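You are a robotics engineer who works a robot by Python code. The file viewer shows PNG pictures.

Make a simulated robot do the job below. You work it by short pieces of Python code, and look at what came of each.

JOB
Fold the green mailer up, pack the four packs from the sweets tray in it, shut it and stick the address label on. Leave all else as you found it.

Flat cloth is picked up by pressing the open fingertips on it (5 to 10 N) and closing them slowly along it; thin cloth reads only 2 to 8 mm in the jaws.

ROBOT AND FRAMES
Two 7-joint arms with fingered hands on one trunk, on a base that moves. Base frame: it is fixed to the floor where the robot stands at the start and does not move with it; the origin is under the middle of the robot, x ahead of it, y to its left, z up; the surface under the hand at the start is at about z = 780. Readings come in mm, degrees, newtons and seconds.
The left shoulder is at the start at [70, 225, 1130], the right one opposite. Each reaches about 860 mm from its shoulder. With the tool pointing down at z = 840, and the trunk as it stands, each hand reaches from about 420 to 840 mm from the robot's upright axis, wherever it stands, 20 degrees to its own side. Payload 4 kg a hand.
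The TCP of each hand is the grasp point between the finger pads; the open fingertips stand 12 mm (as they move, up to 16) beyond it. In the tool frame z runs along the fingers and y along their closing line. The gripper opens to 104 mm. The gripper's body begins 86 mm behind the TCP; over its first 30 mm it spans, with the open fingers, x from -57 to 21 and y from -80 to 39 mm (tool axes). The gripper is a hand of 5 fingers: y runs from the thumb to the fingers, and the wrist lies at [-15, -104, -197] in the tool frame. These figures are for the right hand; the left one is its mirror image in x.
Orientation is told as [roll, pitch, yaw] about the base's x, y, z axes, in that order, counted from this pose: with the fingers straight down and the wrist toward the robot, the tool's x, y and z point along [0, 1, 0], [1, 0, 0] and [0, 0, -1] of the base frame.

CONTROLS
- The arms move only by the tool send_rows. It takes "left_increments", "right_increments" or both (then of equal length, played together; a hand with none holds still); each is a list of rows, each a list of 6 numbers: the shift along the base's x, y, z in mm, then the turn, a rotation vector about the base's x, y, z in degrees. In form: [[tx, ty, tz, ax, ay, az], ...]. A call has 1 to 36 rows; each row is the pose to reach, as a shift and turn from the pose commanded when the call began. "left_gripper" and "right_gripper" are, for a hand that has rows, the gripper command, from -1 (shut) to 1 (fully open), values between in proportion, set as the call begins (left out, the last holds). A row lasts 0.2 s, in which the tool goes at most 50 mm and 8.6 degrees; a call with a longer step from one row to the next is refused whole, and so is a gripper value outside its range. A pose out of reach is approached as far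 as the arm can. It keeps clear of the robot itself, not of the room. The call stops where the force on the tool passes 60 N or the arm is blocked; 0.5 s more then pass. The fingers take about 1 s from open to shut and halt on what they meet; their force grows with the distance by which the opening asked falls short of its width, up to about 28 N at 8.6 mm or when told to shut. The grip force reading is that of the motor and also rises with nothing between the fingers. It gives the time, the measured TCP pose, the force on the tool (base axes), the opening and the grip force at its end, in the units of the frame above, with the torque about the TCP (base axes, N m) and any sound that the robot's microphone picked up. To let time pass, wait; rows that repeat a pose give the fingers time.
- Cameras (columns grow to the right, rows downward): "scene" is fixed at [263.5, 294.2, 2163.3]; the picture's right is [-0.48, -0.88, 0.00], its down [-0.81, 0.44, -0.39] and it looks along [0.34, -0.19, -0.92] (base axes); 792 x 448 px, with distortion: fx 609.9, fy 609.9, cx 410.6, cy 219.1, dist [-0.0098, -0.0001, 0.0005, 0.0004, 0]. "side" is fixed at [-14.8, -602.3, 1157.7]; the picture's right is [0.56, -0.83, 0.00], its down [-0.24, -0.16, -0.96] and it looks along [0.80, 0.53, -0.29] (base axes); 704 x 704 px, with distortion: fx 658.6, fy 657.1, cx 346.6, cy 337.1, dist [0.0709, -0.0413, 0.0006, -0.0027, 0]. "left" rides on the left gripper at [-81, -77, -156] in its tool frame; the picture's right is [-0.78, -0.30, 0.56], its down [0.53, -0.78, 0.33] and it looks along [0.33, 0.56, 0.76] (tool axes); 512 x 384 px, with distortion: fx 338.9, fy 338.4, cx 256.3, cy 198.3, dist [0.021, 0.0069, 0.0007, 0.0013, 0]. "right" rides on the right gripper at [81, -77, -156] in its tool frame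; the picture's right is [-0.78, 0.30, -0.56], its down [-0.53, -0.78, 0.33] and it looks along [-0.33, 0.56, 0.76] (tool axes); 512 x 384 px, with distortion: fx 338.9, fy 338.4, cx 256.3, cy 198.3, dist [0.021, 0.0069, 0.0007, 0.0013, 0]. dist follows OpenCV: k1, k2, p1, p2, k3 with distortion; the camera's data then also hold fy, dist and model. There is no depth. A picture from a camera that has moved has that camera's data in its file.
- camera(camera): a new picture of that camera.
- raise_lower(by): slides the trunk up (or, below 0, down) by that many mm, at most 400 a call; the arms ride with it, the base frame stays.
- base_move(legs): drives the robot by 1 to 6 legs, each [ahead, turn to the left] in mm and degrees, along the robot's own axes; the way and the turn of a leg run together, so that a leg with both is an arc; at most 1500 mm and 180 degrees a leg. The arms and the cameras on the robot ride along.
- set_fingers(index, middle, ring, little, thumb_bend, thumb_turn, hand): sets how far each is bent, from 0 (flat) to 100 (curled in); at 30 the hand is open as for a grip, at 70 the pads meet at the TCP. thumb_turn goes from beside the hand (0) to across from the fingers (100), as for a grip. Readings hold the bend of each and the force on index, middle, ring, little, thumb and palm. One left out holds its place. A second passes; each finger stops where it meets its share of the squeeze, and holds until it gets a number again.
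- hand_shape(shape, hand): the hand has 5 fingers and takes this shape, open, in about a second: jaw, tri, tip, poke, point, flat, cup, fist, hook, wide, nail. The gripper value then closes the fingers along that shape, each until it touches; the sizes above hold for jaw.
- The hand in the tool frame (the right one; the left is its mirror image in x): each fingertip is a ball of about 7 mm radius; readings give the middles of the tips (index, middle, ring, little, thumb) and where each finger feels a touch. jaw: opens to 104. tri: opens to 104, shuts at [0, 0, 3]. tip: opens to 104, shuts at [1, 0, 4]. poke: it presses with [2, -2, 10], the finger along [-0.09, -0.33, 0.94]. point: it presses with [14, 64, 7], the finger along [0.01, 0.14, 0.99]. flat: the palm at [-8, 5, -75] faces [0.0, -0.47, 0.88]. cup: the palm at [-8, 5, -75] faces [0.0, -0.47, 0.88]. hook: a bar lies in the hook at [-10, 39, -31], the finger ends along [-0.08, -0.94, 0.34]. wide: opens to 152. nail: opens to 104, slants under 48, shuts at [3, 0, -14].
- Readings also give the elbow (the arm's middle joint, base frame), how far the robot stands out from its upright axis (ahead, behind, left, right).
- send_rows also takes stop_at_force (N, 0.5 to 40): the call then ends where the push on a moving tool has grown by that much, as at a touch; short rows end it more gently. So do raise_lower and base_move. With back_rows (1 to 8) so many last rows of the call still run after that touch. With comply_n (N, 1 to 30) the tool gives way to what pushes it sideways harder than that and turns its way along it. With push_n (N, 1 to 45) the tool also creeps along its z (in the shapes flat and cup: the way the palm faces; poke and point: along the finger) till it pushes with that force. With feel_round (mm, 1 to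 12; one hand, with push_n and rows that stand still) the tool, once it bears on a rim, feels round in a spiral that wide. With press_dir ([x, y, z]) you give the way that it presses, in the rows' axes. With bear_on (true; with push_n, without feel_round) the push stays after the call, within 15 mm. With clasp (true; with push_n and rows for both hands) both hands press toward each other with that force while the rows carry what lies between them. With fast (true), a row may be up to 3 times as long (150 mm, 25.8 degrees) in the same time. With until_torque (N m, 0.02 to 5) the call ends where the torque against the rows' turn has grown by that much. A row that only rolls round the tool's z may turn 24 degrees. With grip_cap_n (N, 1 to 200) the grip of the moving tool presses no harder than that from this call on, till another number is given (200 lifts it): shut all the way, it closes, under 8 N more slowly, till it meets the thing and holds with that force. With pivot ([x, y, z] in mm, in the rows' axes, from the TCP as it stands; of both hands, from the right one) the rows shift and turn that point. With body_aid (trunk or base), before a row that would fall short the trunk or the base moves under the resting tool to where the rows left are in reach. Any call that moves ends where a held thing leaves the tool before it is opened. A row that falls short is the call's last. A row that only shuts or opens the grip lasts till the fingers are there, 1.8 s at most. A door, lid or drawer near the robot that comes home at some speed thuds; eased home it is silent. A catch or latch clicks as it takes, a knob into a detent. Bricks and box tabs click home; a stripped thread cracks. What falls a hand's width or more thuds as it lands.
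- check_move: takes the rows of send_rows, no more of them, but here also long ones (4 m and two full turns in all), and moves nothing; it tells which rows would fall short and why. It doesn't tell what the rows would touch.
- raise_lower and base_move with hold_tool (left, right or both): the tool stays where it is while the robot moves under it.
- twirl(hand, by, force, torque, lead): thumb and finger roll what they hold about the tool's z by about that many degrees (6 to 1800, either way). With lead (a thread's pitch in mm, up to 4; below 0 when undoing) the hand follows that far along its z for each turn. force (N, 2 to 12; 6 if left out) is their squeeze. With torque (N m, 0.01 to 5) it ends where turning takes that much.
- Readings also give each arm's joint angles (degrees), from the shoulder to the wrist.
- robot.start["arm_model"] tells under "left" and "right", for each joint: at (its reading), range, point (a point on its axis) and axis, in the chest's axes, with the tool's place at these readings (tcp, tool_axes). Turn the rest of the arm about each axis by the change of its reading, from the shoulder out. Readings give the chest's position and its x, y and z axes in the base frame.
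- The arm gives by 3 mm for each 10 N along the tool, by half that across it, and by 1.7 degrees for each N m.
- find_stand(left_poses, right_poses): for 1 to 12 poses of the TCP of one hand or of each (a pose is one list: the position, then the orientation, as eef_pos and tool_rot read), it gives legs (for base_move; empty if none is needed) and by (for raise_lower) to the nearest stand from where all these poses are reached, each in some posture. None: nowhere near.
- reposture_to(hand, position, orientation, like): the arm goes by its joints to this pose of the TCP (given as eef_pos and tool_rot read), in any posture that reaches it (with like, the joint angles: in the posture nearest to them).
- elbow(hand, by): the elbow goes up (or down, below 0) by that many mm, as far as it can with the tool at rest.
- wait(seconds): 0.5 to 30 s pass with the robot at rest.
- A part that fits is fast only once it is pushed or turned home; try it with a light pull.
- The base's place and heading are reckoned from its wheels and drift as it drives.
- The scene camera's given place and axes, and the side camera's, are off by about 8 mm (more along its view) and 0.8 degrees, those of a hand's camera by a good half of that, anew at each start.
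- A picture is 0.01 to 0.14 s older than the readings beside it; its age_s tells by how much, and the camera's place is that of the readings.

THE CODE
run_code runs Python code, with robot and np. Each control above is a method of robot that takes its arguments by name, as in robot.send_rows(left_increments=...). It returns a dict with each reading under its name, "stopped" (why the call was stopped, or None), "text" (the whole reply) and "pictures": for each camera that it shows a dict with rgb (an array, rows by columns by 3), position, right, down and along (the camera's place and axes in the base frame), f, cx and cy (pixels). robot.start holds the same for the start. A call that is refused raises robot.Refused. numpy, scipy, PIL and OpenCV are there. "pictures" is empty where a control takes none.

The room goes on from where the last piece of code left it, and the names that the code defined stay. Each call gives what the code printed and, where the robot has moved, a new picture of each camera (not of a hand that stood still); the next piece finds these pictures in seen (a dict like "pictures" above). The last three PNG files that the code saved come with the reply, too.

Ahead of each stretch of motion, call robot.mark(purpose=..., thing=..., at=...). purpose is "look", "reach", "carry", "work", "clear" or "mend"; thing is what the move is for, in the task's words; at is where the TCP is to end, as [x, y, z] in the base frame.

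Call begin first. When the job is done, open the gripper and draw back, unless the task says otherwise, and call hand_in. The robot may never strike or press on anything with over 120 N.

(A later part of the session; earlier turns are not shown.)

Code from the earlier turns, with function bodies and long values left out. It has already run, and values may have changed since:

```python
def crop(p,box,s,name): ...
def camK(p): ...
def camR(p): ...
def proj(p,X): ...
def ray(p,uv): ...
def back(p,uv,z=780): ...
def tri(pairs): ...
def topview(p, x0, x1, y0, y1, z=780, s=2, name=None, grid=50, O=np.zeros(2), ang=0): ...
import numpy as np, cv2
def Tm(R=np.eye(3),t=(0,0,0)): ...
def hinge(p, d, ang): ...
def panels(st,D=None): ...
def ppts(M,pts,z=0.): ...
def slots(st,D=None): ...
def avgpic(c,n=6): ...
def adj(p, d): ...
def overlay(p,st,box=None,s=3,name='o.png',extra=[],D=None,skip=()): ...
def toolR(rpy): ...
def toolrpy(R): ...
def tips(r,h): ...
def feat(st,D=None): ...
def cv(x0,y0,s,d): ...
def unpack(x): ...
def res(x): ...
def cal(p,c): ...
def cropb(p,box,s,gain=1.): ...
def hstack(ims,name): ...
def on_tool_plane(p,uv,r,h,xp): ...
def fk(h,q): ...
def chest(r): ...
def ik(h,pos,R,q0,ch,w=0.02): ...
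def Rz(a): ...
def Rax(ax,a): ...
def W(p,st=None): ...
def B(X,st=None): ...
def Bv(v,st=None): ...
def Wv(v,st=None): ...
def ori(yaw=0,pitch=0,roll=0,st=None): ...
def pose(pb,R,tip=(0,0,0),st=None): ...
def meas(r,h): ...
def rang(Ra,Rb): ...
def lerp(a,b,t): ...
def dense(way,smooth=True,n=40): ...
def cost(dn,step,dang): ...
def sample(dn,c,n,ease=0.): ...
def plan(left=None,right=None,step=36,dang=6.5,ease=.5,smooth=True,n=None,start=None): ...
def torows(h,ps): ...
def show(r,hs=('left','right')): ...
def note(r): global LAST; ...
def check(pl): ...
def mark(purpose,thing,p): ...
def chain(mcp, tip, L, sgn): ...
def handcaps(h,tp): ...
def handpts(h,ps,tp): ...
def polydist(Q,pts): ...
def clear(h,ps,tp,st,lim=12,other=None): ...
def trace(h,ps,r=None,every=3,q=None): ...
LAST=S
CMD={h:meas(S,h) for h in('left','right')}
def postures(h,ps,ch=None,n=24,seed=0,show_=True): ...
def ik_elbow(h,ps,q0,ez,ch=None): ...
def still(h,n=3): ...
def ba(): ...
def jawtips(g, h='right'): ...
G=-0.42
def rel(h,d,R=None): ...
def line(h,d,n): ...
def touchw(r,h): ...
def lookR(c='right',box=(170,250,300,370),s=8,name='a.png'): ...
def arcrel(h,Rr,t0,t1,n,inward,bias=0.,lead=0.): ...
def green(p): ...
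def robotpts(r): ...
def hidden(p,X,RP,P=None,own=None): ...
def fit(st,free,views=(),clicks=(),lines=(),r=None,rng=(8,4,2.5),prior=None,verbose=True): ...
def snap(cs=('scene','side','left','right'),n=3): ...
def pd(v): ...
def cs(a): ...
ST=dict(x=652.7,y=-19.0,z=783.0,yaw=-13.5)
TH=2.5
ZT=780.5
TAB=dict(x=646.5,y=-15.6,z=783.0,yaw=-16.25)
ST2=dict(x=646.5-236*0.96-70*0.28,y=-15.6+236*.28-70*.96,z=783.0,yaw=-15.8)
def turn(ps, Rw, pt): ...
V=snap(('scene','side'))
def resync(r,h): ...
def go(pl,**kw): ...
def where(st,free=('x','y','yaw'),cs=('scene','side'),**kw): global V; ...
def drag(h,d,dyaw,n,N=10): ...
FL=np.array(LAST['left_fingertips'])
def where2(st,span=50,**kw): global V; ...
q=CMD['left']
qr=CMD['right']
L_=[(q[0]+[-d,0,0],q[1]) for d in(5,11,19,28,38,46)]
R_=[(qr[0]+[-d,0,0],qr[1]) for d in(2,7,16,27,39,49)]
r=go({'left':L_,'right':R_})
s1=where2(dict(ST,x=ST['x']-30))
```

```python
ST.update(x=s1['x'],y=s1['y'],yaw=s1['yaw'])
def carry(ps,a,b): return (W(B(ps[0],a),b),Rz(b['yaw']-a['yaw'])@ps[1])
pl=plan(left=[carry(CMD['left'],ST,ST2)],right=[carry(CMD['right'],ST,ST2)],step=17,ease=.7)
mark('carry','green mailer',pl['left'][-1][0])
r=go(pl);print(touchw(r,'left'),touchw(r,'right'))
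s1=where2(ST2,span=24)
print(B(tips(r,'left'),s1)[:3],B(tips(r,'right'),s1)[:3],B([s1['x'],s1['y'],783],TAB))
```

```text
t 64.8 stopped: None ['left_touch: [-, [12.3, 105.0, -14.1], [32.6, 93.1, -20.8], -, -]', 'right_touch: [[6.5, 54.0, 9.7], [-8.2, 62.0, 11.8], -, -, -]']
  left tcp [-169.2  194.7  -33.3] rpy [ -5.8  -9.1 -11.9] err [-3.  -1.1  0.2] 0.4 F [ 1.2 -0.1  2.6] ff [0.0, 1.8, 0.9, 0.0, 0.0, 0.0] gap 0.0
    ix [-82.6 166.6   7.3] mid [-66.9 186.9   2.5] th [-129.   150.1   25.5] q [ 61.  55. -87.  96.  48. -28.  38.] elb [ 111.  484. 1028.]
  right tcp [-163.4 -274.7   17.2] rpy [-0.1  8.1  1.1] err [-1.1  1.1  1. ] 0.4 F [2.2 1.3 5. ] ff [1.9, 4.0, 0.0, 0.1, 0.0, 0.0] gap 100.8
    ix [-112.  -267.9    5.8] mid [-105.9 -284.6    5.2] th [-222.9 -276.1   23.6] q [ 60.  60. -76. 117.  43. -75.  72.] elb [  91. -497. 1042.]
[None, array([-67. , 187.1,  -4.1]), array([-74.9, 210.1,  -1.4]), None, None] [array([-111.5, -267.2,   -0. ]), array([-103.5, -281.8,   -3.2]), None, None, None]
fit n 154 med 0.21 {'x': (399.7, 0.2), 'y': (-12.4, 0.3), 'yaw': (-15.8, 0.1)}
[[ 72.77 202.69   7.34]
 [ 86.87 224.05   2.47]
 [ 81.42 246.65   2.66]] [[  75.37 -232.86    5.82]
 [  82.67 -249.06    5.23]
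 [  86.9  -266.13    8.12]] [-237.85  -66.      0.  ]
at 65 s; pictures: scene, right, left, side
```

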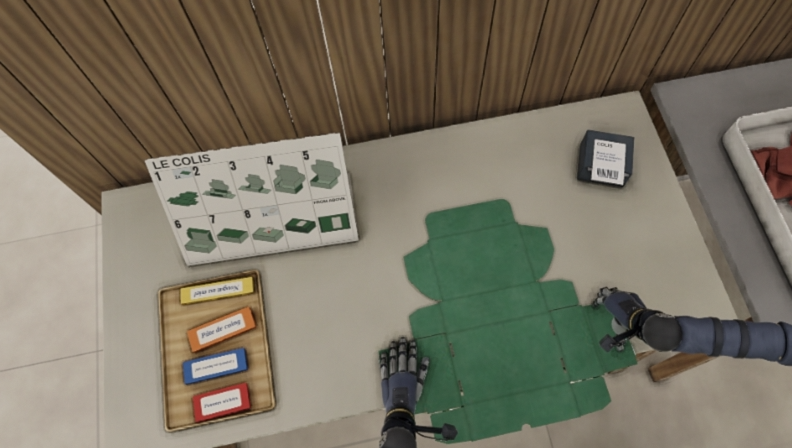

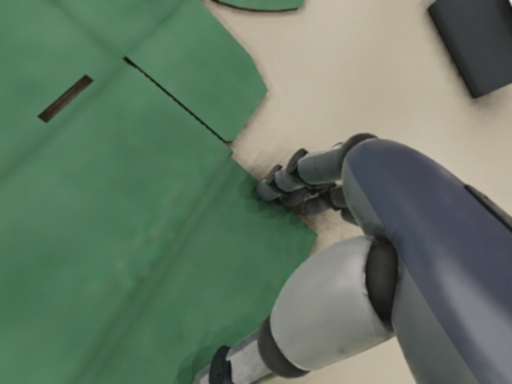

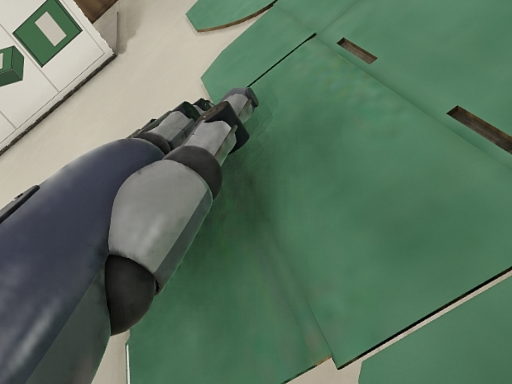

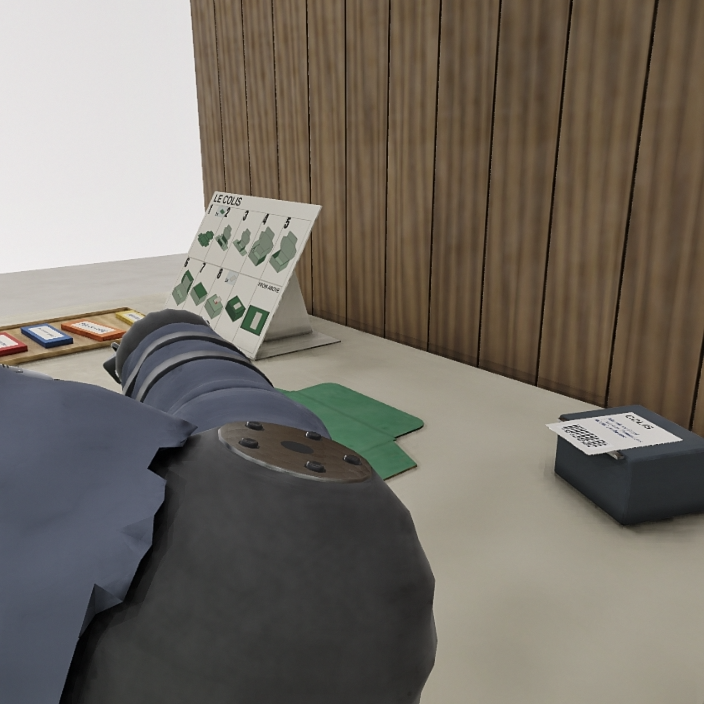

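```python
ST=dict(x=s1['x'],y=s1['y'],z=783.0,yaw=s1['yaw'])
FLAT=np.array([[-12.0,97.5,-24.2],[11.0,105.8,-20.1],[33.3,98.6,-24.1],[55.0,75.1,-36.1],[-40.2,57.3,-46.5]])
lib5=r'''
def handcaps(h,tp):
    m=np.array([1,1,1.]) if h=='right' else np.array([-1,1,1.]);tp=np.array(tp,float)*m;C=[]
    for nm,mc,t,L in zip(['ix','mid','ring','lit'],[(14,33,-77),(-9,35,-79),(-28,32,-77),(-47,22,-78)],tp[:4],[(45,40),(48,44),(45,42),(36,34)]):
        j=chain(mc,t,L,1);C+=[(nm+'P',mc,j,9.5),(nm+'M',j,j+(t-j)*.62,9),(nm,j+(t-j)*.62,t,7)]
    t=tp[4];c0=np.array([0,-37,-94.]) if t[0]<25 else np.array([8,-30,-98.]);d=t-c0
    j=chain(c0,t,(44,56.5),-1) if t[0]<25 else c0+d*.45
    C+=[('thP',c0,j,14),('thM',j,j+(t-j)*.6,9.5),('th',j+(t-j)*.6,t,7.3)]
    for x in(8,-17,-42): C+=[('palm',(x,-40,-116),(x,25,-84),16)]
    C+=[('ring0',(-15,-57,-135),(-15,-70,-152),42),('wrist',(-15,-80,-165),(-15,-104,-197),52),('cam',(81,-77,-156),(88,-88,-172),22),('cambar',(81,-85,-170),(20,-85,-175),10)]
    return [(n,np.array(a)*m,np.array(b)*m,r) for n,a,b,r in C]
def tabledist(P):
    q=B(P,TAB);du=(-288.5-0.01*(q[:,1]+70))-q[:,0];dz=P[:,2]-ZT;dz2=(ZT-35)-P[:,2]
    dv=np.maximum(dz,dz2)
    return np.where((du>0)&(dv>0),np.hypot(du,dv),np.maximum(du,dv))
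def clear(h,ps,tp,st,lim=12,other=None,skip=()):
    P,Rr,N=handpts(h,ps,tp);out=[]
    for k,(M,pts,fl) in panels(st).items():
        if k in skip: continue
        d=polydist((P-M[:3,3])@M[:3,:3],pts)-Rr;i=d.argmin()
        if d[i]<lim: out.append(f'{N[i]}-{k}:{d[i]:.0f}')
    d=tabledist(P)-Rr;i=d.argmin()
    if d[i]<lim: out.append(f'{N[i]}-table:{d[i]:.0f}')
    if other is not None:
        P2,R2,N2=handpts(*other);d=np.linalg.norm(P[:,None]-P2,axis=-1)-Rr[:,None]-R2;i,j=np.unravel_index(d.argmin(),d.shape)
        if d[i,j]<lim+20: out.append(f'{N[i]}-other {N2[j]}:{d[i,j]:.0f}')
    return out
def vet(pl,tp,st,lim=10,sts=None,every=4,chk=True):
    n=len(next(iter(pl.values())))
    for i in range(n):
        cur={h:(pl[h][i] if h in pl else CMD[h]) for h in CMD};s=sts[i] if sts else st;o=[]
        for h in CMD:
            if h not in pl and not sts: continue
            oh='left' if h=='right' else 'right'
            c=clear(h,cur[h],tp[h],s,lim,other=(oh,cur[oh],tp[oh]) if (h=='right' or 'right' not in pl) else None)
            if c: o.append(h[0]+':'+' '.join(c))
        if o: print(i,' | '.join(o))
    qs={h:trace(h,pl[h],every=every) for h in pl}
    if chk:
        idx=np.unique(np.linspace(0,n-1,min(n,36)).round().astype(int))
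        print(robot.check_move(**{h+'_increments':torows(h,[ps[i] for i in idx]) for h,ps in pl.items()})['text'].split('\n')[0][:400])
    return qs
'''
exec(lib5)
RLhold=ori(-80,-3);pL=pose((28,-15,16),RLhold,FLAT[1])
wL=[(CMD['left'][0]+[0,0,28],CMD['left'][1]),pose((55,90,40),ori(-45,-6),FLAT[1]),pL]
RR=ori(45,-52);TT=np.array([-0.1,-22.6,3.0])
def fball(t,rho=60,d=9.5,v=-72): return (-81.6-rho*cs(t)[0]-d*cs(t)[1],v,rho*cs(t)[1]-d*cs(t)[0])
wR=[(CMD['right'][0]+[-5,0,28],CMD['right'][1]),pose((-110,-170,50),ori(28,-25),TT),pose((-178,-105,18),ori(42,-48),TT),pose((-178,-85,-22),RR,TT),pose((-146,-72,-26),RR,TT)]
pl=plan(left=wL,right=wR,step=32,dang=7.5);print(len(pl['left']))
TP=jawtips(G);vet(pl,dict(left=FLAT,right=TP),ST);
hold=pose((28,-15,4),RLhold,FLAT[1])
for t in(0,30,60,90,105,115,125,135): print(t,clear('right',pose(fball(t),RR,TT),TP,dict(ST,front=t),other=('left',hold,FLAT)),clear('left',hold,FLAT,dict(ST,front=t),skip=('base',)))
```

```text
15
12 r:mid-front:5
13 r:mid-front:1
14 l:mid-base:9 | r:mid-front:0
left 0 [ 63.  55. -87.  96.  50. -29.  36.] 0.0 0.0 elb [ 115.  483. 1037.] wr [340. 293. 939.]
left 4 [ 70.  55. -91.  97.  76. -29.   4.] 0.0 0.0 elb [ 125.  483. 1059.] wr [352. 292. 968.]
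left 8 [ 70.  47. -88.  91.  98. -39. -33.] 0.0 0.0 elb [ 156.  453. 1049.] wr [381. 252. 978.]
left 12 [ 69.  35. -84.  77. 109. -54. -60.] 0.0 0.0 elb [ 195.  396. 1030.] wr [431. 203. 970.]
left 14 [ 69.  30. -84.  71. 111. -60. -68.] 0.0 0.0 elb [ 208.  371. 1025.] wr [449. 183. 965.]
right 0 [ 61.  60. -76. 118.  46. -76.  71.] 0.0 0.0 elb [  92. -501. 1048.] wr [ 281. -255. 1025.]
right 4 [ 55.  66. -78. 137.  21. -72.  79.] 0.0 0.0 elb [  59. -517. 1046.] wr [ 180. -233. 1019.]
right 8 [  42.   57. -100.  144.  -39.  -74.   91.] 6.4 1.4 elb [  61. -490.  982.] wr [  58. -182.  936.]
right 12 [  34.   46. -108.  125.  -75.  -69.  107.] 0.0 0.0 elb [  60. -451.  927.] wr [  30. -160.  821.]
right 14 [  37.   45. -106.  121.  -71.  -66.  110.] 0.0 0.0 elb [  75. -445.  930.] wr [  65. -157.  816.]
right hand would fall short: row 7, 8, 9, 10, 11 (row 7: joint 4 at its end (1 is at the shoulder); short by 12.0 mm and 3.0 degrees; another posture of the arm reaches the last pose; with body_aid the robot looks for a place from which the rows are in reach)
0 ['thM-front:-10'] ['mid-table:-0']
30 ['thM-front:-2'] ['mid-table:-0']
60 ['th-front:-0'] ['mid-table:-0']
90 ['th-front:-0'] ['mid-table:-0']
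105 ['th-front:-1'] ['mid-table:-0']
115 ['th-front:-1'] ['mid-table:-0']
125 ['th-front:-1'] ['thP-front:4', 'mid-table:-0']
135 ['th-front:-1'] ['thP-front:-9', 'thP-eFL:10', 'mid-table:-0']
at 65 s; pictures: scene, side
```

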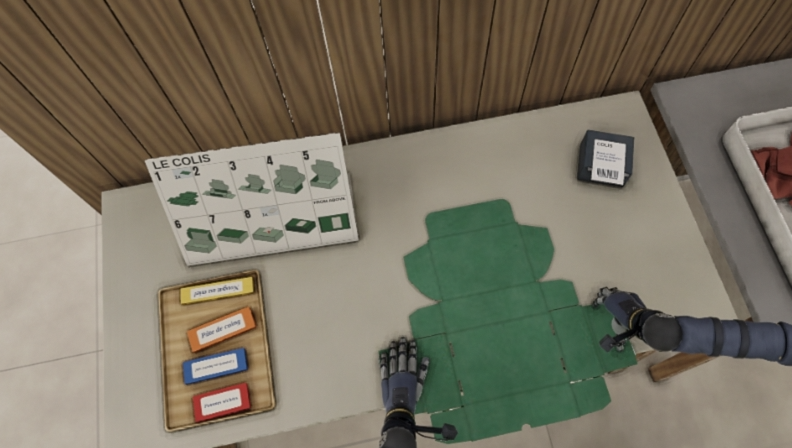

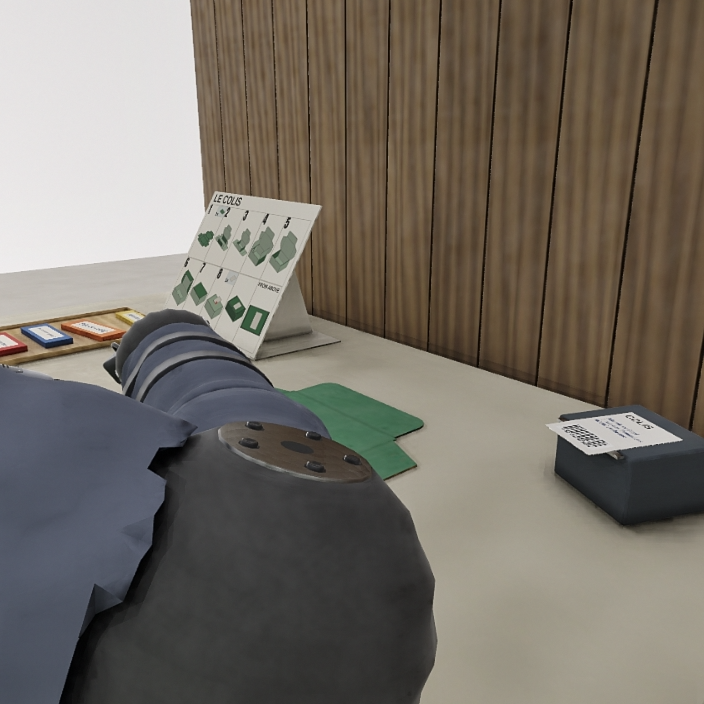

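```python
G=0.0;TP=jawtips(G);TT=TP[4].copy();TT[2]=3.2;print(TT)
RR=ori(42,-55)
wR=[(CMD['right'][0]+[-5,5,30],CMD['right'][1]),pose((-115,-140,36),ori(20,-36),TT),pose((-174,-88,12),ori(34,-54),TT),pose((-176,-76,-20),RR,TT),pose((-148,-72,-25),RR,TT)]
pl=plan(left=wL,right=wR,step=30,dang=7.5);print(len(pl['left']))
vet(pl,dict(left=FLAT,right=TP),ST,every=2);
```

```text
[  0.24 -33.44   3.2 ]
15
0 l:ring-iL:10 mid-table:10
11 r:th-front:10
14 l:mid-base:9 | r:thM-front:5
left 0 [ 63.  55. -87.  96.  50. -29.  36.] 0.0 0.0 elb [ 115.  483. 1037.] wr [340. 293. 939.]
left 2 [ 67.  56. -89.  97.  60. -29.  26.] 0.0 0.0 elb [ 117.  486. 1051.] wr [346. 297. 959.]
left 4 [ 70.  55. -91.  97.  75. -29.   5.] 0.0 0.0 elb [ 124.  484. 1059.] wr [352. 292. 968.]
left 6 [ 70.  52. -91.  96.  87. -32. -14.] 0.0 0.0 elb [ 137.  473. 1057.] wr [359. 273. 974.]
left 8 [ 70.  47. -88.  91.  98. -39. -33.] 0.0 0.0 elb [ 155.  454. 1049.] wr [381. 252. 978.]
left 10 [ 69.  41. -85.  84. 105. -47. -49.] 0.0 0.0 elb [ 176.  426. 1038.] wr [408. 229. 976.]
left 12 [ 69.  35. -84.  77. 109. -54. -60.] 0.0 0.0 elb [ 195.  396. 1030.] wr [431. 204. 970.]
left 14 [ 69.  30. -84.  71. 111. -60. -68.] 0.0 0.0 elb [ 208.  371. 1025.] wr [449. 183. 965.]
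right 0 [ 61.  60. -76. 118.  46. -77.  71.] 0.0 0.0 elb [  93. -501. 1047.] wr [ 281. -254. 1025.]
right 2 [ 60.  62. -76. 125.  39. -77.  75.] 0.0 0.0 elb [  84. -507. 1050.] wr [ 248. -243. 1033.]
right 4 [ 55.  61. -79. 135.  16. -78.  84.] 0.0 0.0 elb [  79. -503. 1031.] wr [ 184. -212. 1011.]
right 6 [ 46.  53. -87. 141. -13. -86.  89.] 0.0 0.0 elb [  86. -478.  985.] wr [ 117. -169.  973.]
right 8 [ 39.  46. -97. 140. -43. -89.  90.] 0.0 0.0 elb [  83. -449.  941.] wr [  61. -139.  925.]
right 10 [  35.   42. -106.  134.  -65.  -86.   94.] 0.0 0.0 elb [  74. -431.  915.] wr [  22. -128.  874.]
right 12 [  36.   42. -111.  124.  -73.  -77.  105.] 0.0 0.0 elb [  79. -430.  918.] wr [  30. -138.  824.]
right 14 [  39.   42. -110.  121.  -72.  -73.  110.] 0.0 0.0 elb [  89. -433.  928.] wr [  61. -146.  815.]
every row is in reach
at 65 s; pictures: scene, side
```

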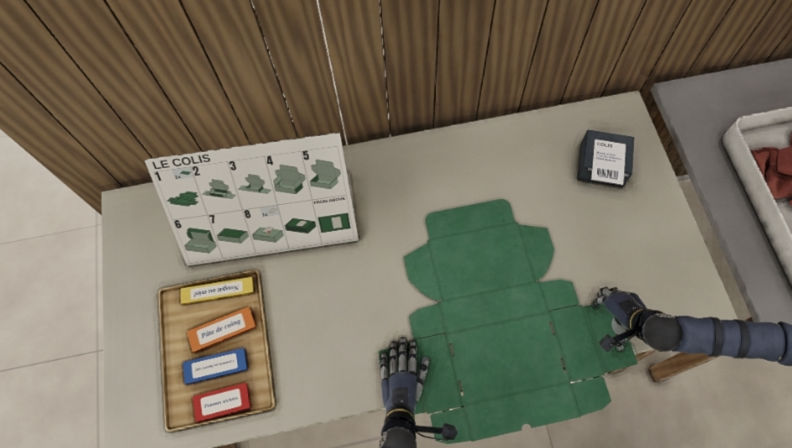

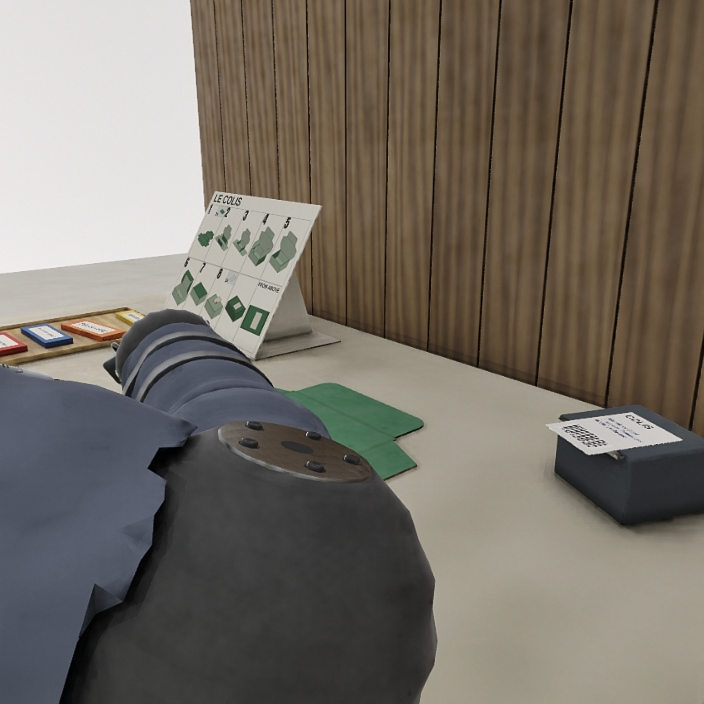

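```python
def go2(pl,k,**kw):
    r=go({h:p[:k] for h,p in pl.items()},quiet=True)
    if r['stopped']: show(r);return r
    return go({h:p[k:] for h,p in pl.items()},**kw)
mark('reach','green mailer',pl['right'][-1][0])
r=go2(pl,2,right_gripper=G)
pl=line('left',(0,0,-8),2);pl['left']+=[pl['left'][-1]]*5
r=go(pl,push_n=18,press_dir=[0,0,-1],bear_on=True);print(touchw(r,'left'),r['left_fingertips'],r['right_fingertips']);show(r,['right'])
s1=where(ST,cs=('scene','side','right'))
```

```text
resynced left
  resynced right
t 69.0 stopped: None []
  left tcp [-1.9 86.8 -8.8] rpy [ -0.2  -3.1 -79.8] err [-0.9  0.7  0.8] 0.3 F [-0.5  0.3  0.3] ff [0.1, 0.1, 0.0, 0.0, 0.0, 0.0] gap 0.0
    ix [ 3.  -8.3 21.1] mid [ 27.2 -14.2  15.6] th [-31.6  25.9  40.9] q [ 71.  30. -87.  71. 114. -58. -68.] elb [ 212.  371. 1033.]
  right tcp [-134.6  -60.1    6.6] rpy [ -0.1 -55.   41.9] err [0.9 1.  2.4] 0.2 F [-0.8 -1.1 -0.5] ff [0.1, 0.0, 0.0, 0.0, 0.0, 0.0] gap 51.9
    ix [-121.8  -41.7   31. ] mid [-111.1  -54.    31. ] th [-147.6  -70.9  -22.7] q [  41.   42. -111.  122.  -71.  -74.  109.] elb [  93. -432.  929.]
t 70.9 stopped: None ['left_touch: [[-11.7, 97.2, -20.6], [10.7, 109.4, -18.7], [33.1, 97.9, -20.0], -, -]']
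  left tcp [  0.8  85.4 -30.9] rpy [  0.6  -6.2 -79.8] err [-0.3  0.8  4.4] 2.8 F [-1.6  3.5 14.5] ff [3.8, 8.9, 2.6, 0.0, 0.0, 0.0] gap 0.0
    ix [ 5.5 -8.4  5.7] mid [ 30.5 -16.4   4.4] th [-30.1  27.1  21.1] q [ 67.  29. -85.  67. 116. -57. -74.] elb [ 206.  369. 1013.]
[array([ 5.8, -9.6, -0. ]), array([ 30. , -17.7,  -0.4]), array([50. , -2.4, -0.1]), None, None] [[-11.7, 96.6, -26.4], [11.5, 108.7, -23.6], [32.9, 98.5, -24.8], [55.0, 75.1, -36.1], [-40.2, 57.3, -46.5]] [[5.2, 32.5, 3.9], [-11.1, 32.4, 3.7], [-26.6, 33.6, 0.0], [-42.5, 35.9, -11.5], [0.7, -33.7, 3.0]]
t 70.9 stopped: None ['left_touch: [[-11.7, 97.2, -20.6], [10.7, 109.4, -18.7], [33.1, 97.9, -20.0], -, -]']
  right tcp [-135.7  -59.4    6.8] rpy [ -0.2 -55.   41.9] err [-0.2  1.7  2.6] 0.3 F [-0.1 -0.2 -0.8] ff [0.0, 0.0, 0.1, 0.1, 0.1, 0.0] gap 51.9
    ix [-122.9  -40.9   31.2] mid [-112.3  -53.3   31.2] th [-148.8  -70.1  -22.5] q [  41.   42. -111.  122.  -71.  -74.  109.] elb [  93. -432.  929.]
fit n 374 med 0.43 {'x': (397.4, 0.2), 'y': (-11.2, 0.2), 'yaw': (-16.3, 0.0)}
at 71 s; pictures: scene, right, left, side
```

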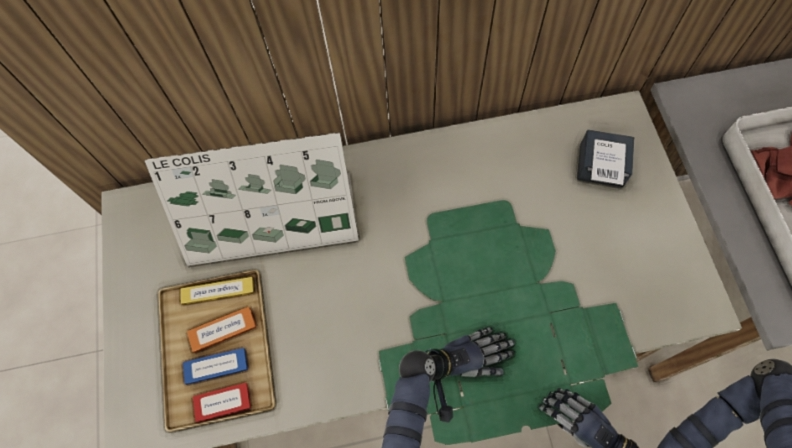

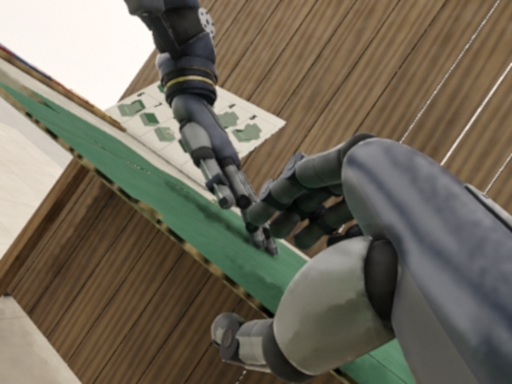

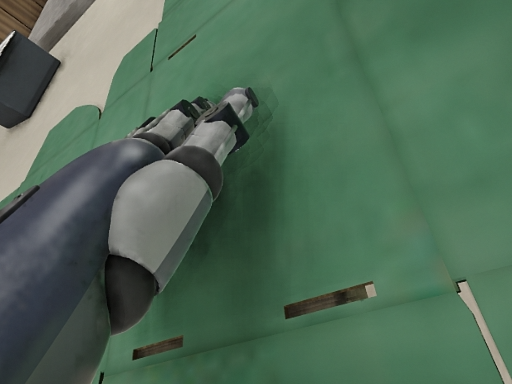

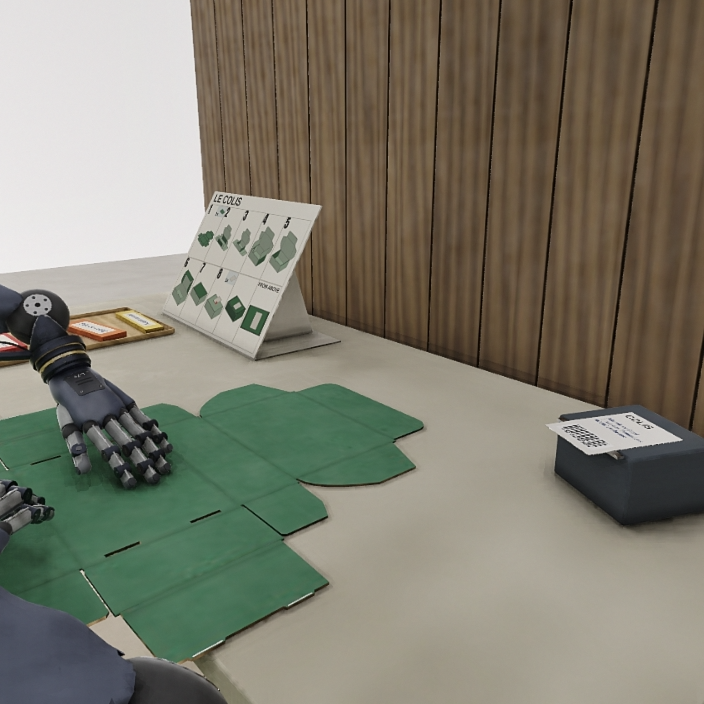

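```python
ST=dict(x=s1['x'],y=s1['y'],z=783.0,yaw=s1['yaw']);TT=np.array(LAST['right_fingertips'][4])
mark('work','green mailer',pose(fball(115),RR,TT)[0])
t0=-5
for t1 in(25,70,115):
    r=go(plan(right=[pose(fball(t),RR,TT) for t in np.linspace(t0,t1,5)[1:]],step=9,ease=.3),quiet=True);t0=t1
    show(r,['right']);print(touchw(r,'right'),r['right_torque'],'left',Bv(r['left_contact_force']))
    if r['stopped']: break
V=snap();s1=fit(dict(ST,front=115),['x','y','yaw','front'],[V[c] for c in V])
overlay(V['side'],s1,(0,380,420,704),3,'a.png');
```

```text
t 72.6 stopped: None ['left_touch: [[-11.4, 94.7, -18.4], [10.3, 107.1, -15.5], [33.0, 96.2, -17.2], -, -]', 'right_touch: [-, -, -, -, [-2.9, -36.5, -19.6]]']
  right tcp [-127.5  -59.8   47.1] rpy [ -0.1 -55.2  42.4] err [-0.4  1.3  1. ] 0.3 F [-0.6 -0.2 -4.9] ff [0.0, 0.0, 0.0, 0.0, 4.3, 0.1] gap 53.7
    ix [-114.9  -41.3   71.6] mid [-104.1  -53.5   71.6] th [-141.2  -72.2   15.7] q [  44.   44. -109.  128.  -66.  -73.  105.] elb [ 100. -440.  946.]
[None, None, None, None, array([-152.8,  -86.8,   28.3])] [0.09, -0.13, 0.01] left [-0.12  0.07 19.4 ]
t 74.4 stopped: None ['left_touch: [[-11.8, 96.0, -19.9], [11.3, 107.3, -18.5], [32.7, 96.1, -17.8], -, -]', 'right_touch: [-, -, -, -, [-3.4, -30.0, 2.9]]']
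  right tcp [-99.8 -60.9  83.6] rpy [  0.2 -54.9  42.2] err [-1.7  0.3  1.1] 0.2 F [-3.8 -1.9 -4.7] ff [0.0, 0.1, 0.0, 0.0, 5.3, 0.1] gap 52.1
    ix [-87.1 -42.3 108. ] mid [-76.3 -54.5 108. ] th [-113.5  -72.4   53. ] q [  50.   47. -106.  132.  -59.  -70.  103.] elb [ 108. -452.  970.]
[None, None, None, None, array([-108.6,  -73.4,   57.4])] [0.05, 0.07, -0.03] left [ 0.21 -0.36 17.5 ]
t 76.1 stopped: None ['left_touch: [-, [10.6, 106.1, -16.1], -, -, -]', 'right_touch: [-, -, -, -, [-5.2, -32.6, 10.7]]']
  right tcp [-54.2 -60.1  92.7] rpy [  0.5 -55.1  42.1] err [-2.3  1.   5. ] 0.3 F [-4.   0.4  0.3] ff [0.0, 0.0, 0.0, 0.0, 3.6, 0.0] gap 49.1
    ix [-41.6 -41.7 117.1] mid [-30.7 -53.8 117.1] th [-65.8 -69.9  64.5] q [  54.   49. -104.  128.  -54.  -64.  107.] elb [ 115. -459.  992.]
[None, None, None, None, array([-58.1, -70.5,  59.8])] [0.06, 0.11, -0.07] left [ 1.67 -1.8  17.  ]
fit n 385 med 0.5 {'x': (397.8, 0.1), 'y': (-12.6, 0.3), 'yaw': (-15.9, 0.0), 'front': (111.2, 0.1)}
at 76 s; pictures: scene, right, left, side, a.png
```

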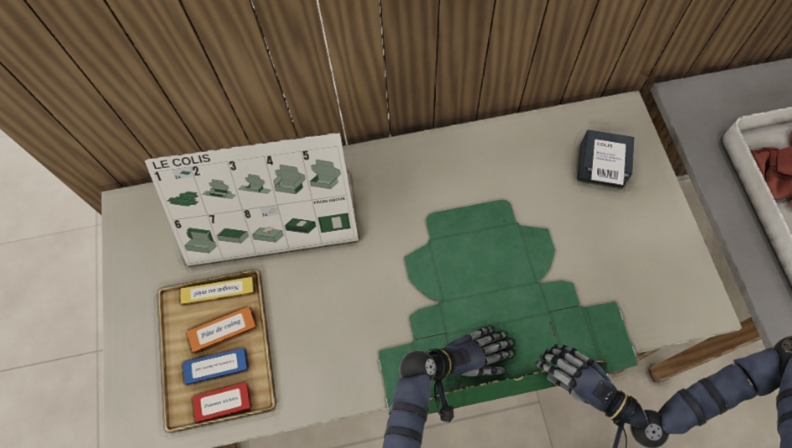

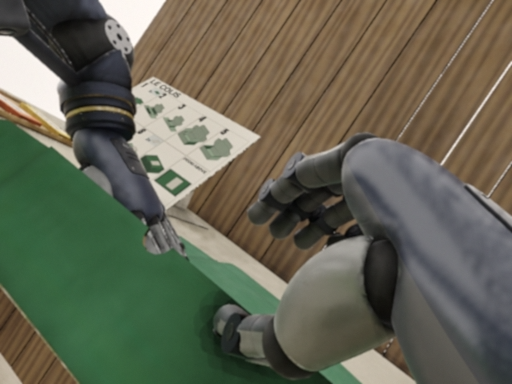

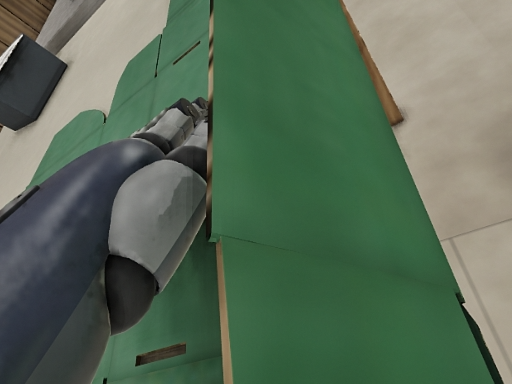

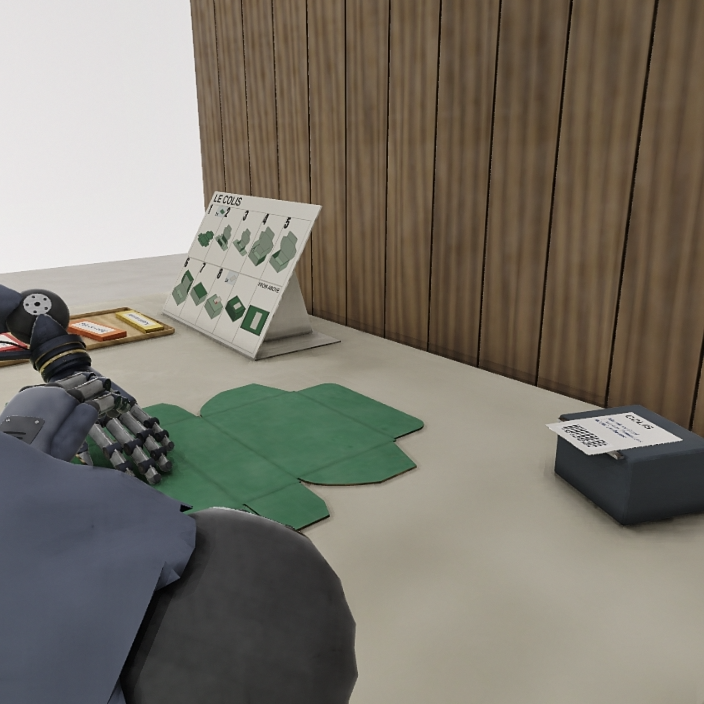

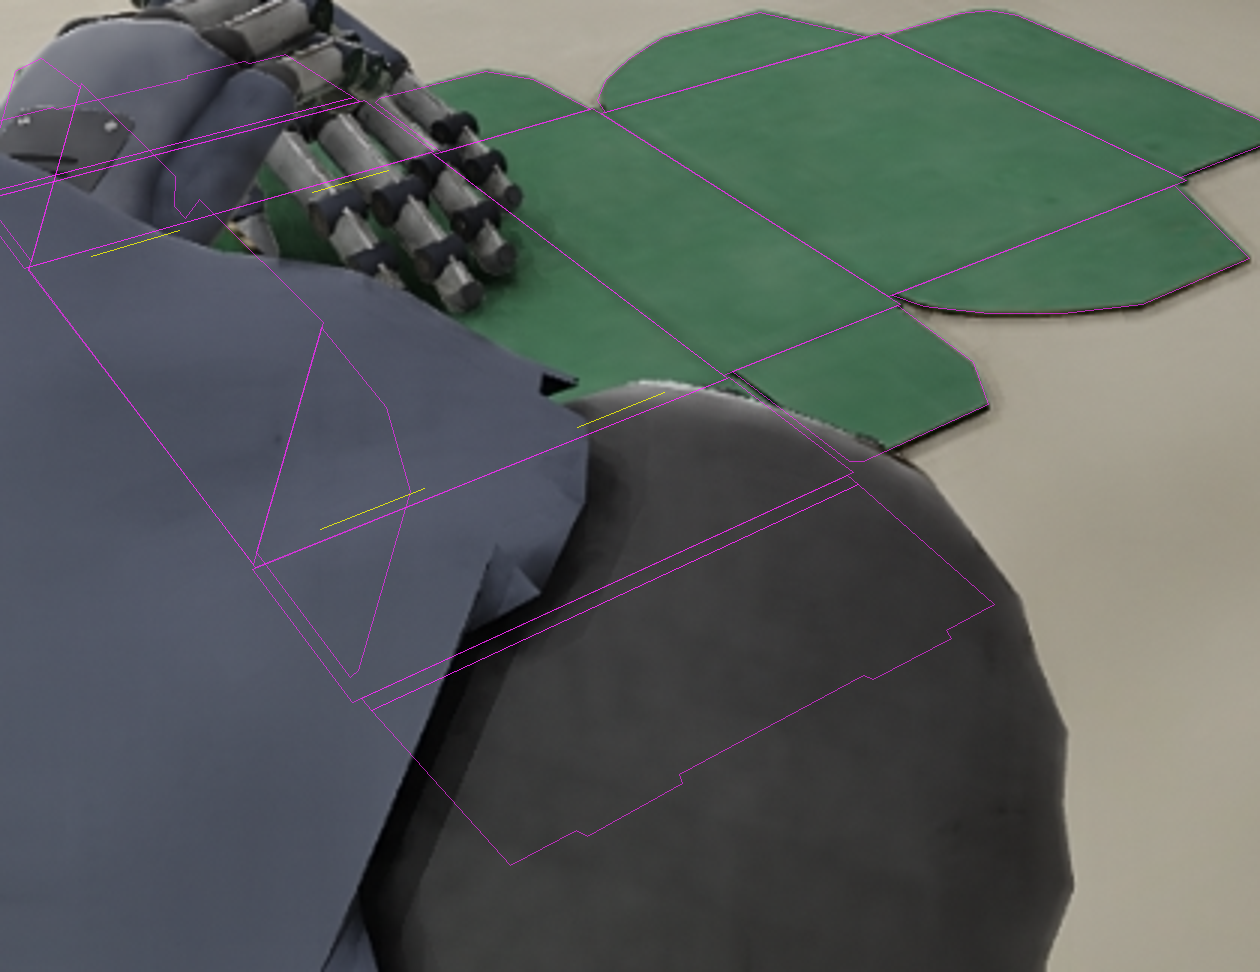

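```python
mark('clear','green mailer',pose(fball(78),RR,TT)[0])
r=go(plan(right=[pose(fball(t),RR,TT) for t in (97,78)],step=12,ease=.3));print(touchw(r,'right'))
V=snap();s1=fit(dict(s1,front=92),['x','y','yaw','front'],[V[c] for c in V],rng=(16,8,4,2.5))
overlay(V['left'],s1,None,2,'a.png');overlay(V['right'],s1,None,2,'b.png');
```

```text
t 78.2 stopped: None ['left_touch: [-, [10.5, 105.8, -15.7], -, -, -]', 'right_touch: [-, -, -, -, [-4.5, -31.7, 5.7]]']
  right tcp [-91.2 -60.   86.9] rpy [  0.2 -55.   42.1] err [-0.8  1.1  0.9] 0.3 F [-1.1 -0.4  0.5] ff [0.1, 0.1, 0.1, 0.2, 1.6, 0.1] gap 52.7
    ix [-78.5 -41.5 111.3] mid [-67.7 -53.7 111.3] th [-104.3  -72.1   56.3] q [  51.   47. -106.  132.  -57.  -69.  104.] elb [ 113. -455.  974.]
[None, None, None, None, array([-98.3, -72.4,  57.7])]
fit n 334 med 0.47 {'x': (398.0, 0.2), 'y': (-13.3, 0.1), 'yaw': (-15.8, 0.0), 'front': (75.2, 0.2)}
at 78 s; pictures: scene, right, side, a.png, b.png
```

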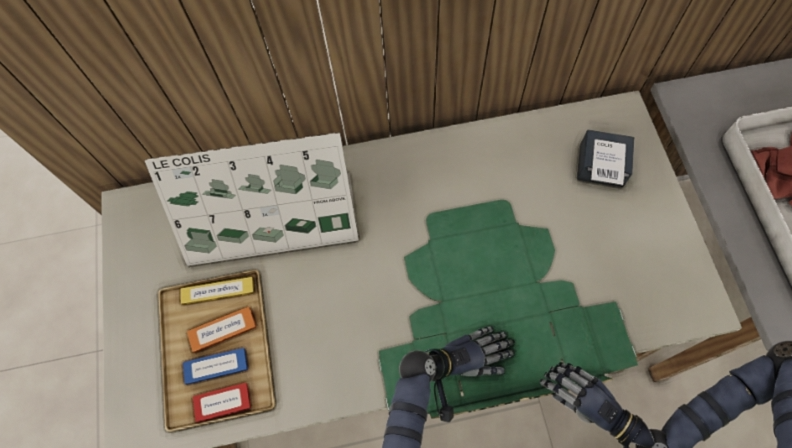

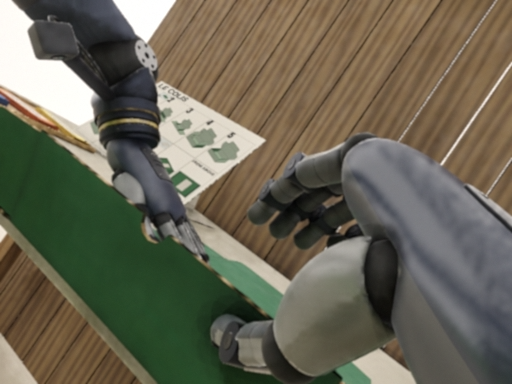

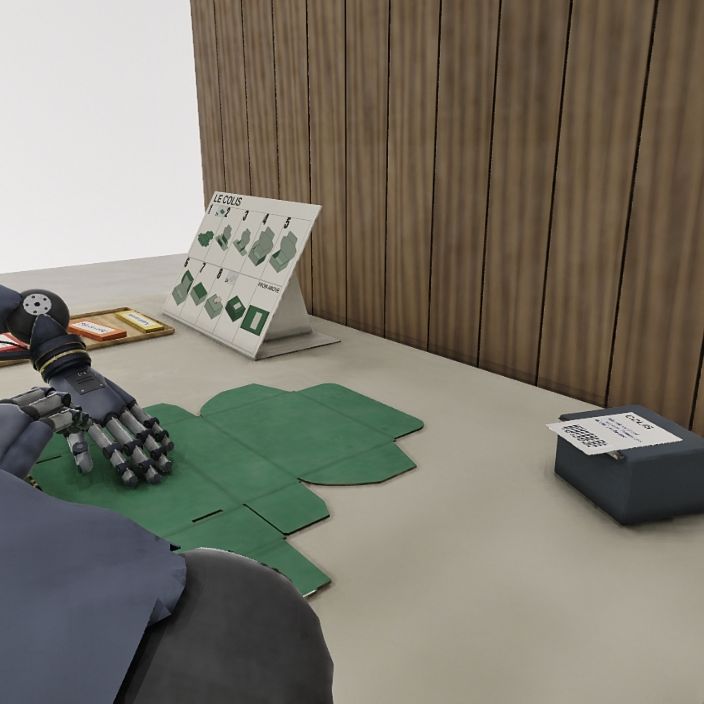

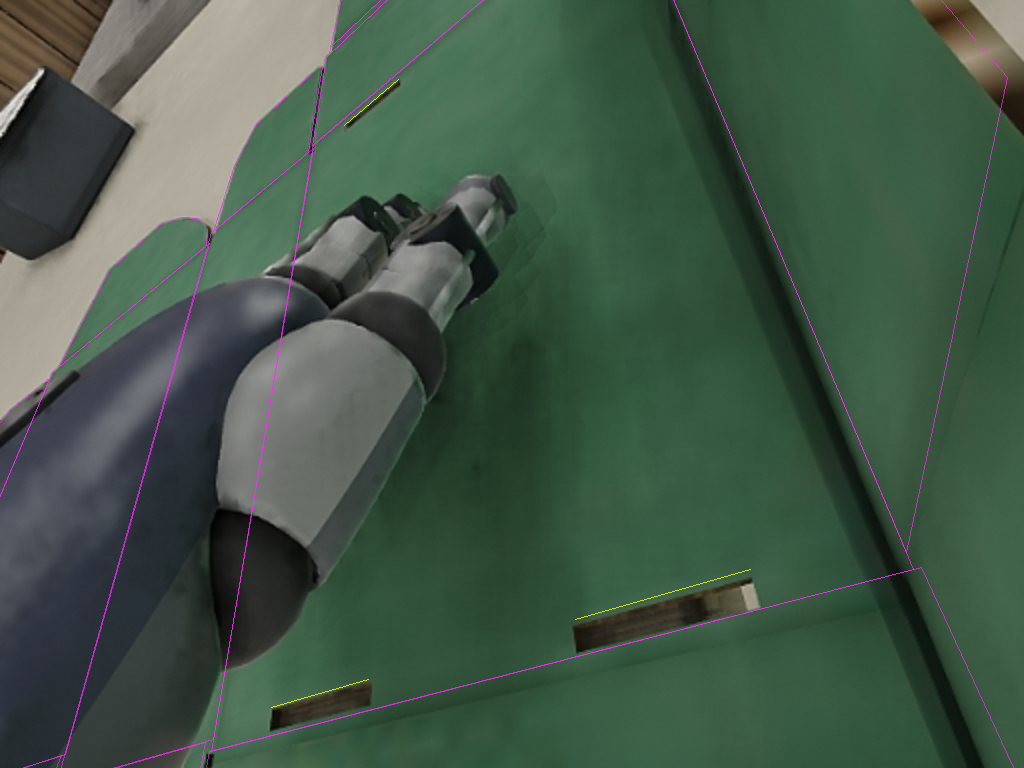

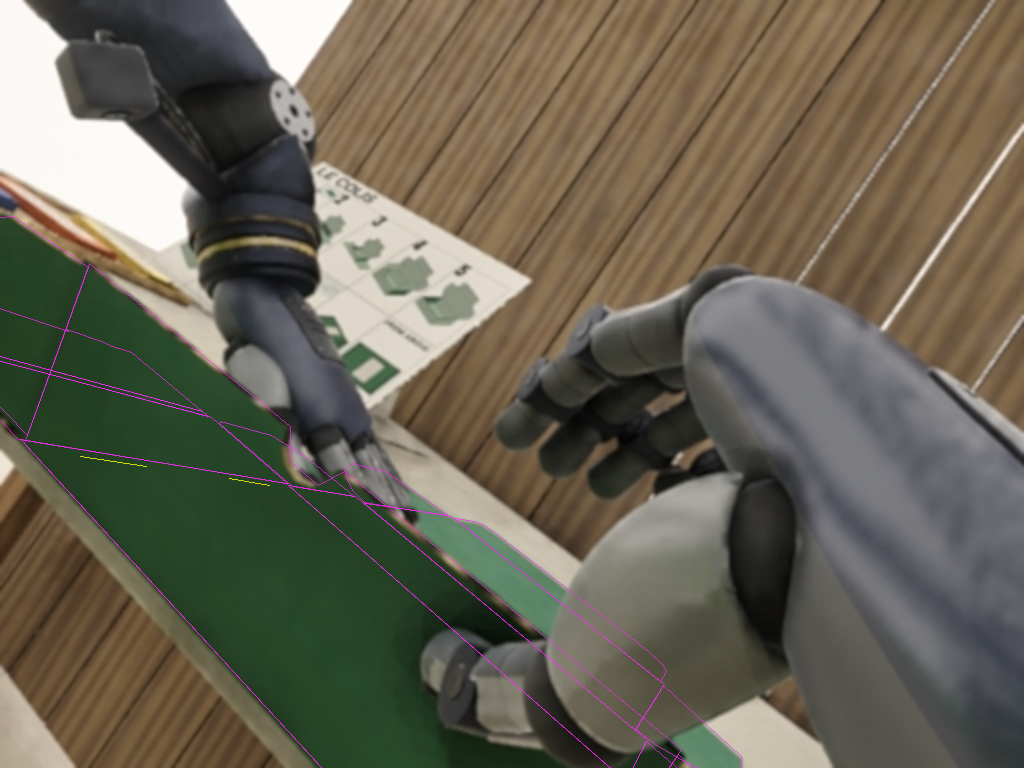

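```python
r=go(plan(right=[pose(fball(t),RR,TT) for t in (66,56)],step=12,ease=.3));print(touchw(r,'right'))
V=snap();s1=fit(dict(s1,front=58),['x','y','yaw','front'],[V[c] for c in V],rng=(16,8,4,2.5))
if r['right_finger forces'][4]>.3:
    r=go(plan(right=[pose(fball(t),RR,TT) for t in (46,36)],step=12,ease=.3));print(touchw(r,'right'))
    V=snap();s1=fit(dict(s1,front=45),['x','y','yaw','front'],[V[c] for c in V],rng=(16,8,4,2.5))
overlay(V['right'],s1,None,2,'b.png');
```

```text
t 79.2 stopped: None ['left_touch: [-, [10.7, 106.7, -16.1], -, -, -]']
  right tcp [-109.7  -59.4   74.5] rpy [  0.1 -55.1  42.2] err [0.5 1.8 0.7] 0.2 F [-0.3 -0.3  0.4] ff [0.0, 0.1, 0.0, 0.0, 0.1, 0.0] gap 51.2
    ix [-97.  -40.9  98.9] mid [-86.2 -53.1  98.9] th [-121.1  -70.5   45.5] q [  48.   46. -107.  132.  -61.  -71.  103.] elb [ 105. -450.  958.]
None
fit n 350 med 0.47 {'x': (398.0, 0.2), 'y': (-13.2, 0.2), 'yaw': (-15.9, 0.0), 'front': (56.1, 0.1)}
at 79 s; pictures: scene, right, side, b.png
```

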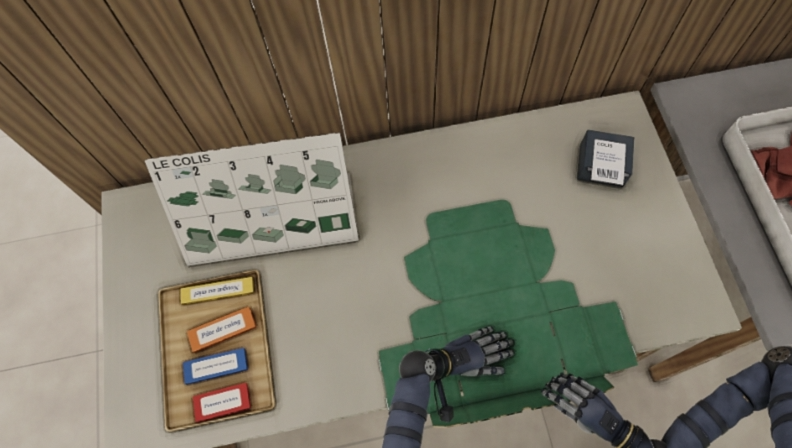

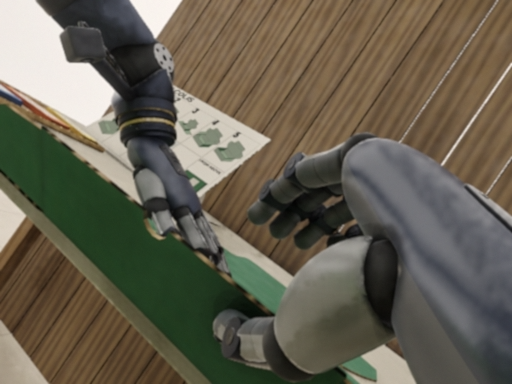

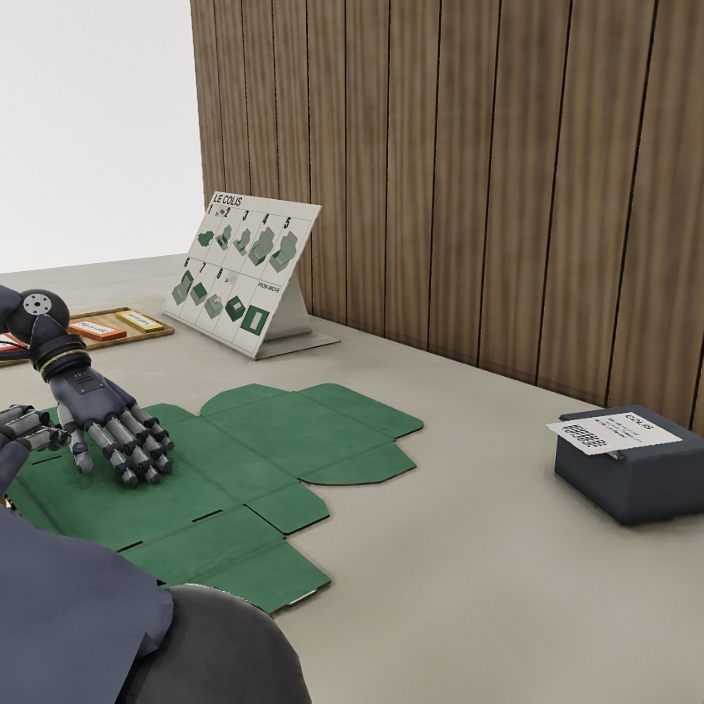

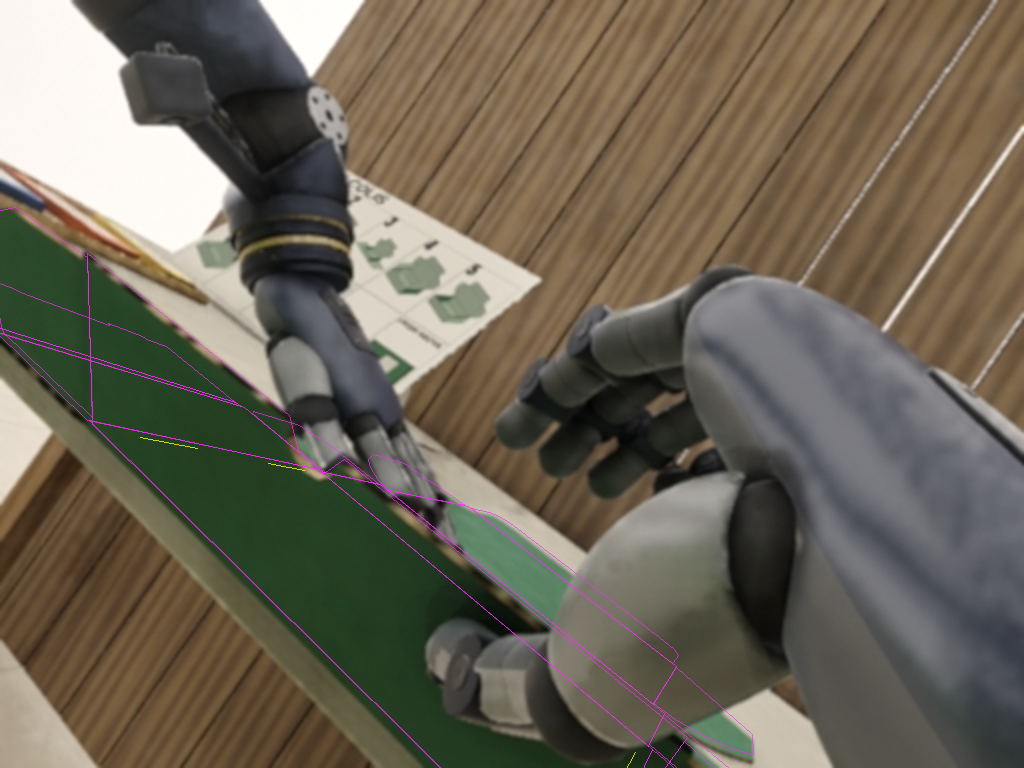

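```python
ST=dict(x=s1['x'],y=s1['y'],z=783.0,yaw=s1['yaw'],front=56)
FL=np.array(LAST['left_fingertips']);TP=np.array(LAST['right_fingertips']);TT=TP[4]
RLhold=ori(-78,-1);hold=pose((72,-5,2),RLhold,FLAT[1]);print(ik('left',hold[0],hold[1],np.array(LAST['left_joint angles']),chest(LAST))[:3])
def fpose(t,v=-72):
    k=np.clip((t-90)/60,0,1);return pose(fball(t,58,9.5,v),ori(42-10*k,-55+27*k),TT)
for t in(60,90,110,125,140,150,158,165): print(t,clear('right',fpose(t),TP,dict(ST,front=t),other=('left',hold,FLAT)),clear('left',hold,FLAT,dict(ST,front=t),skip=('base','back'),lim=20))
```

```text
(array([ 71.22,  22.54, -86.28,  56.82, 114.21, -61.36, -72.21]), np.float64(0.002321063277723829), np.float64(0.0011796855803442058))
60 ['th-front:-0'] ['mid-table:-2']
90 ['th-front:-0'] ['mid-table:-2']
110 ['th-front:-0'] ['mid-table:-2']
125 ['th-front:-0'] ['mid-table:-2']
140 ['th-front:-0'] ['mid-table:-2']
150 ['th-front:-0'] ['mid-table:-2']
158 ['th-front:-0'] ['th-front:15', 'mid-table:-2']
165 ['th-front:-0'] ['th-front:14', 'mid-table:-2']
at 79 s; pictures: none, as the robot has not moved
```

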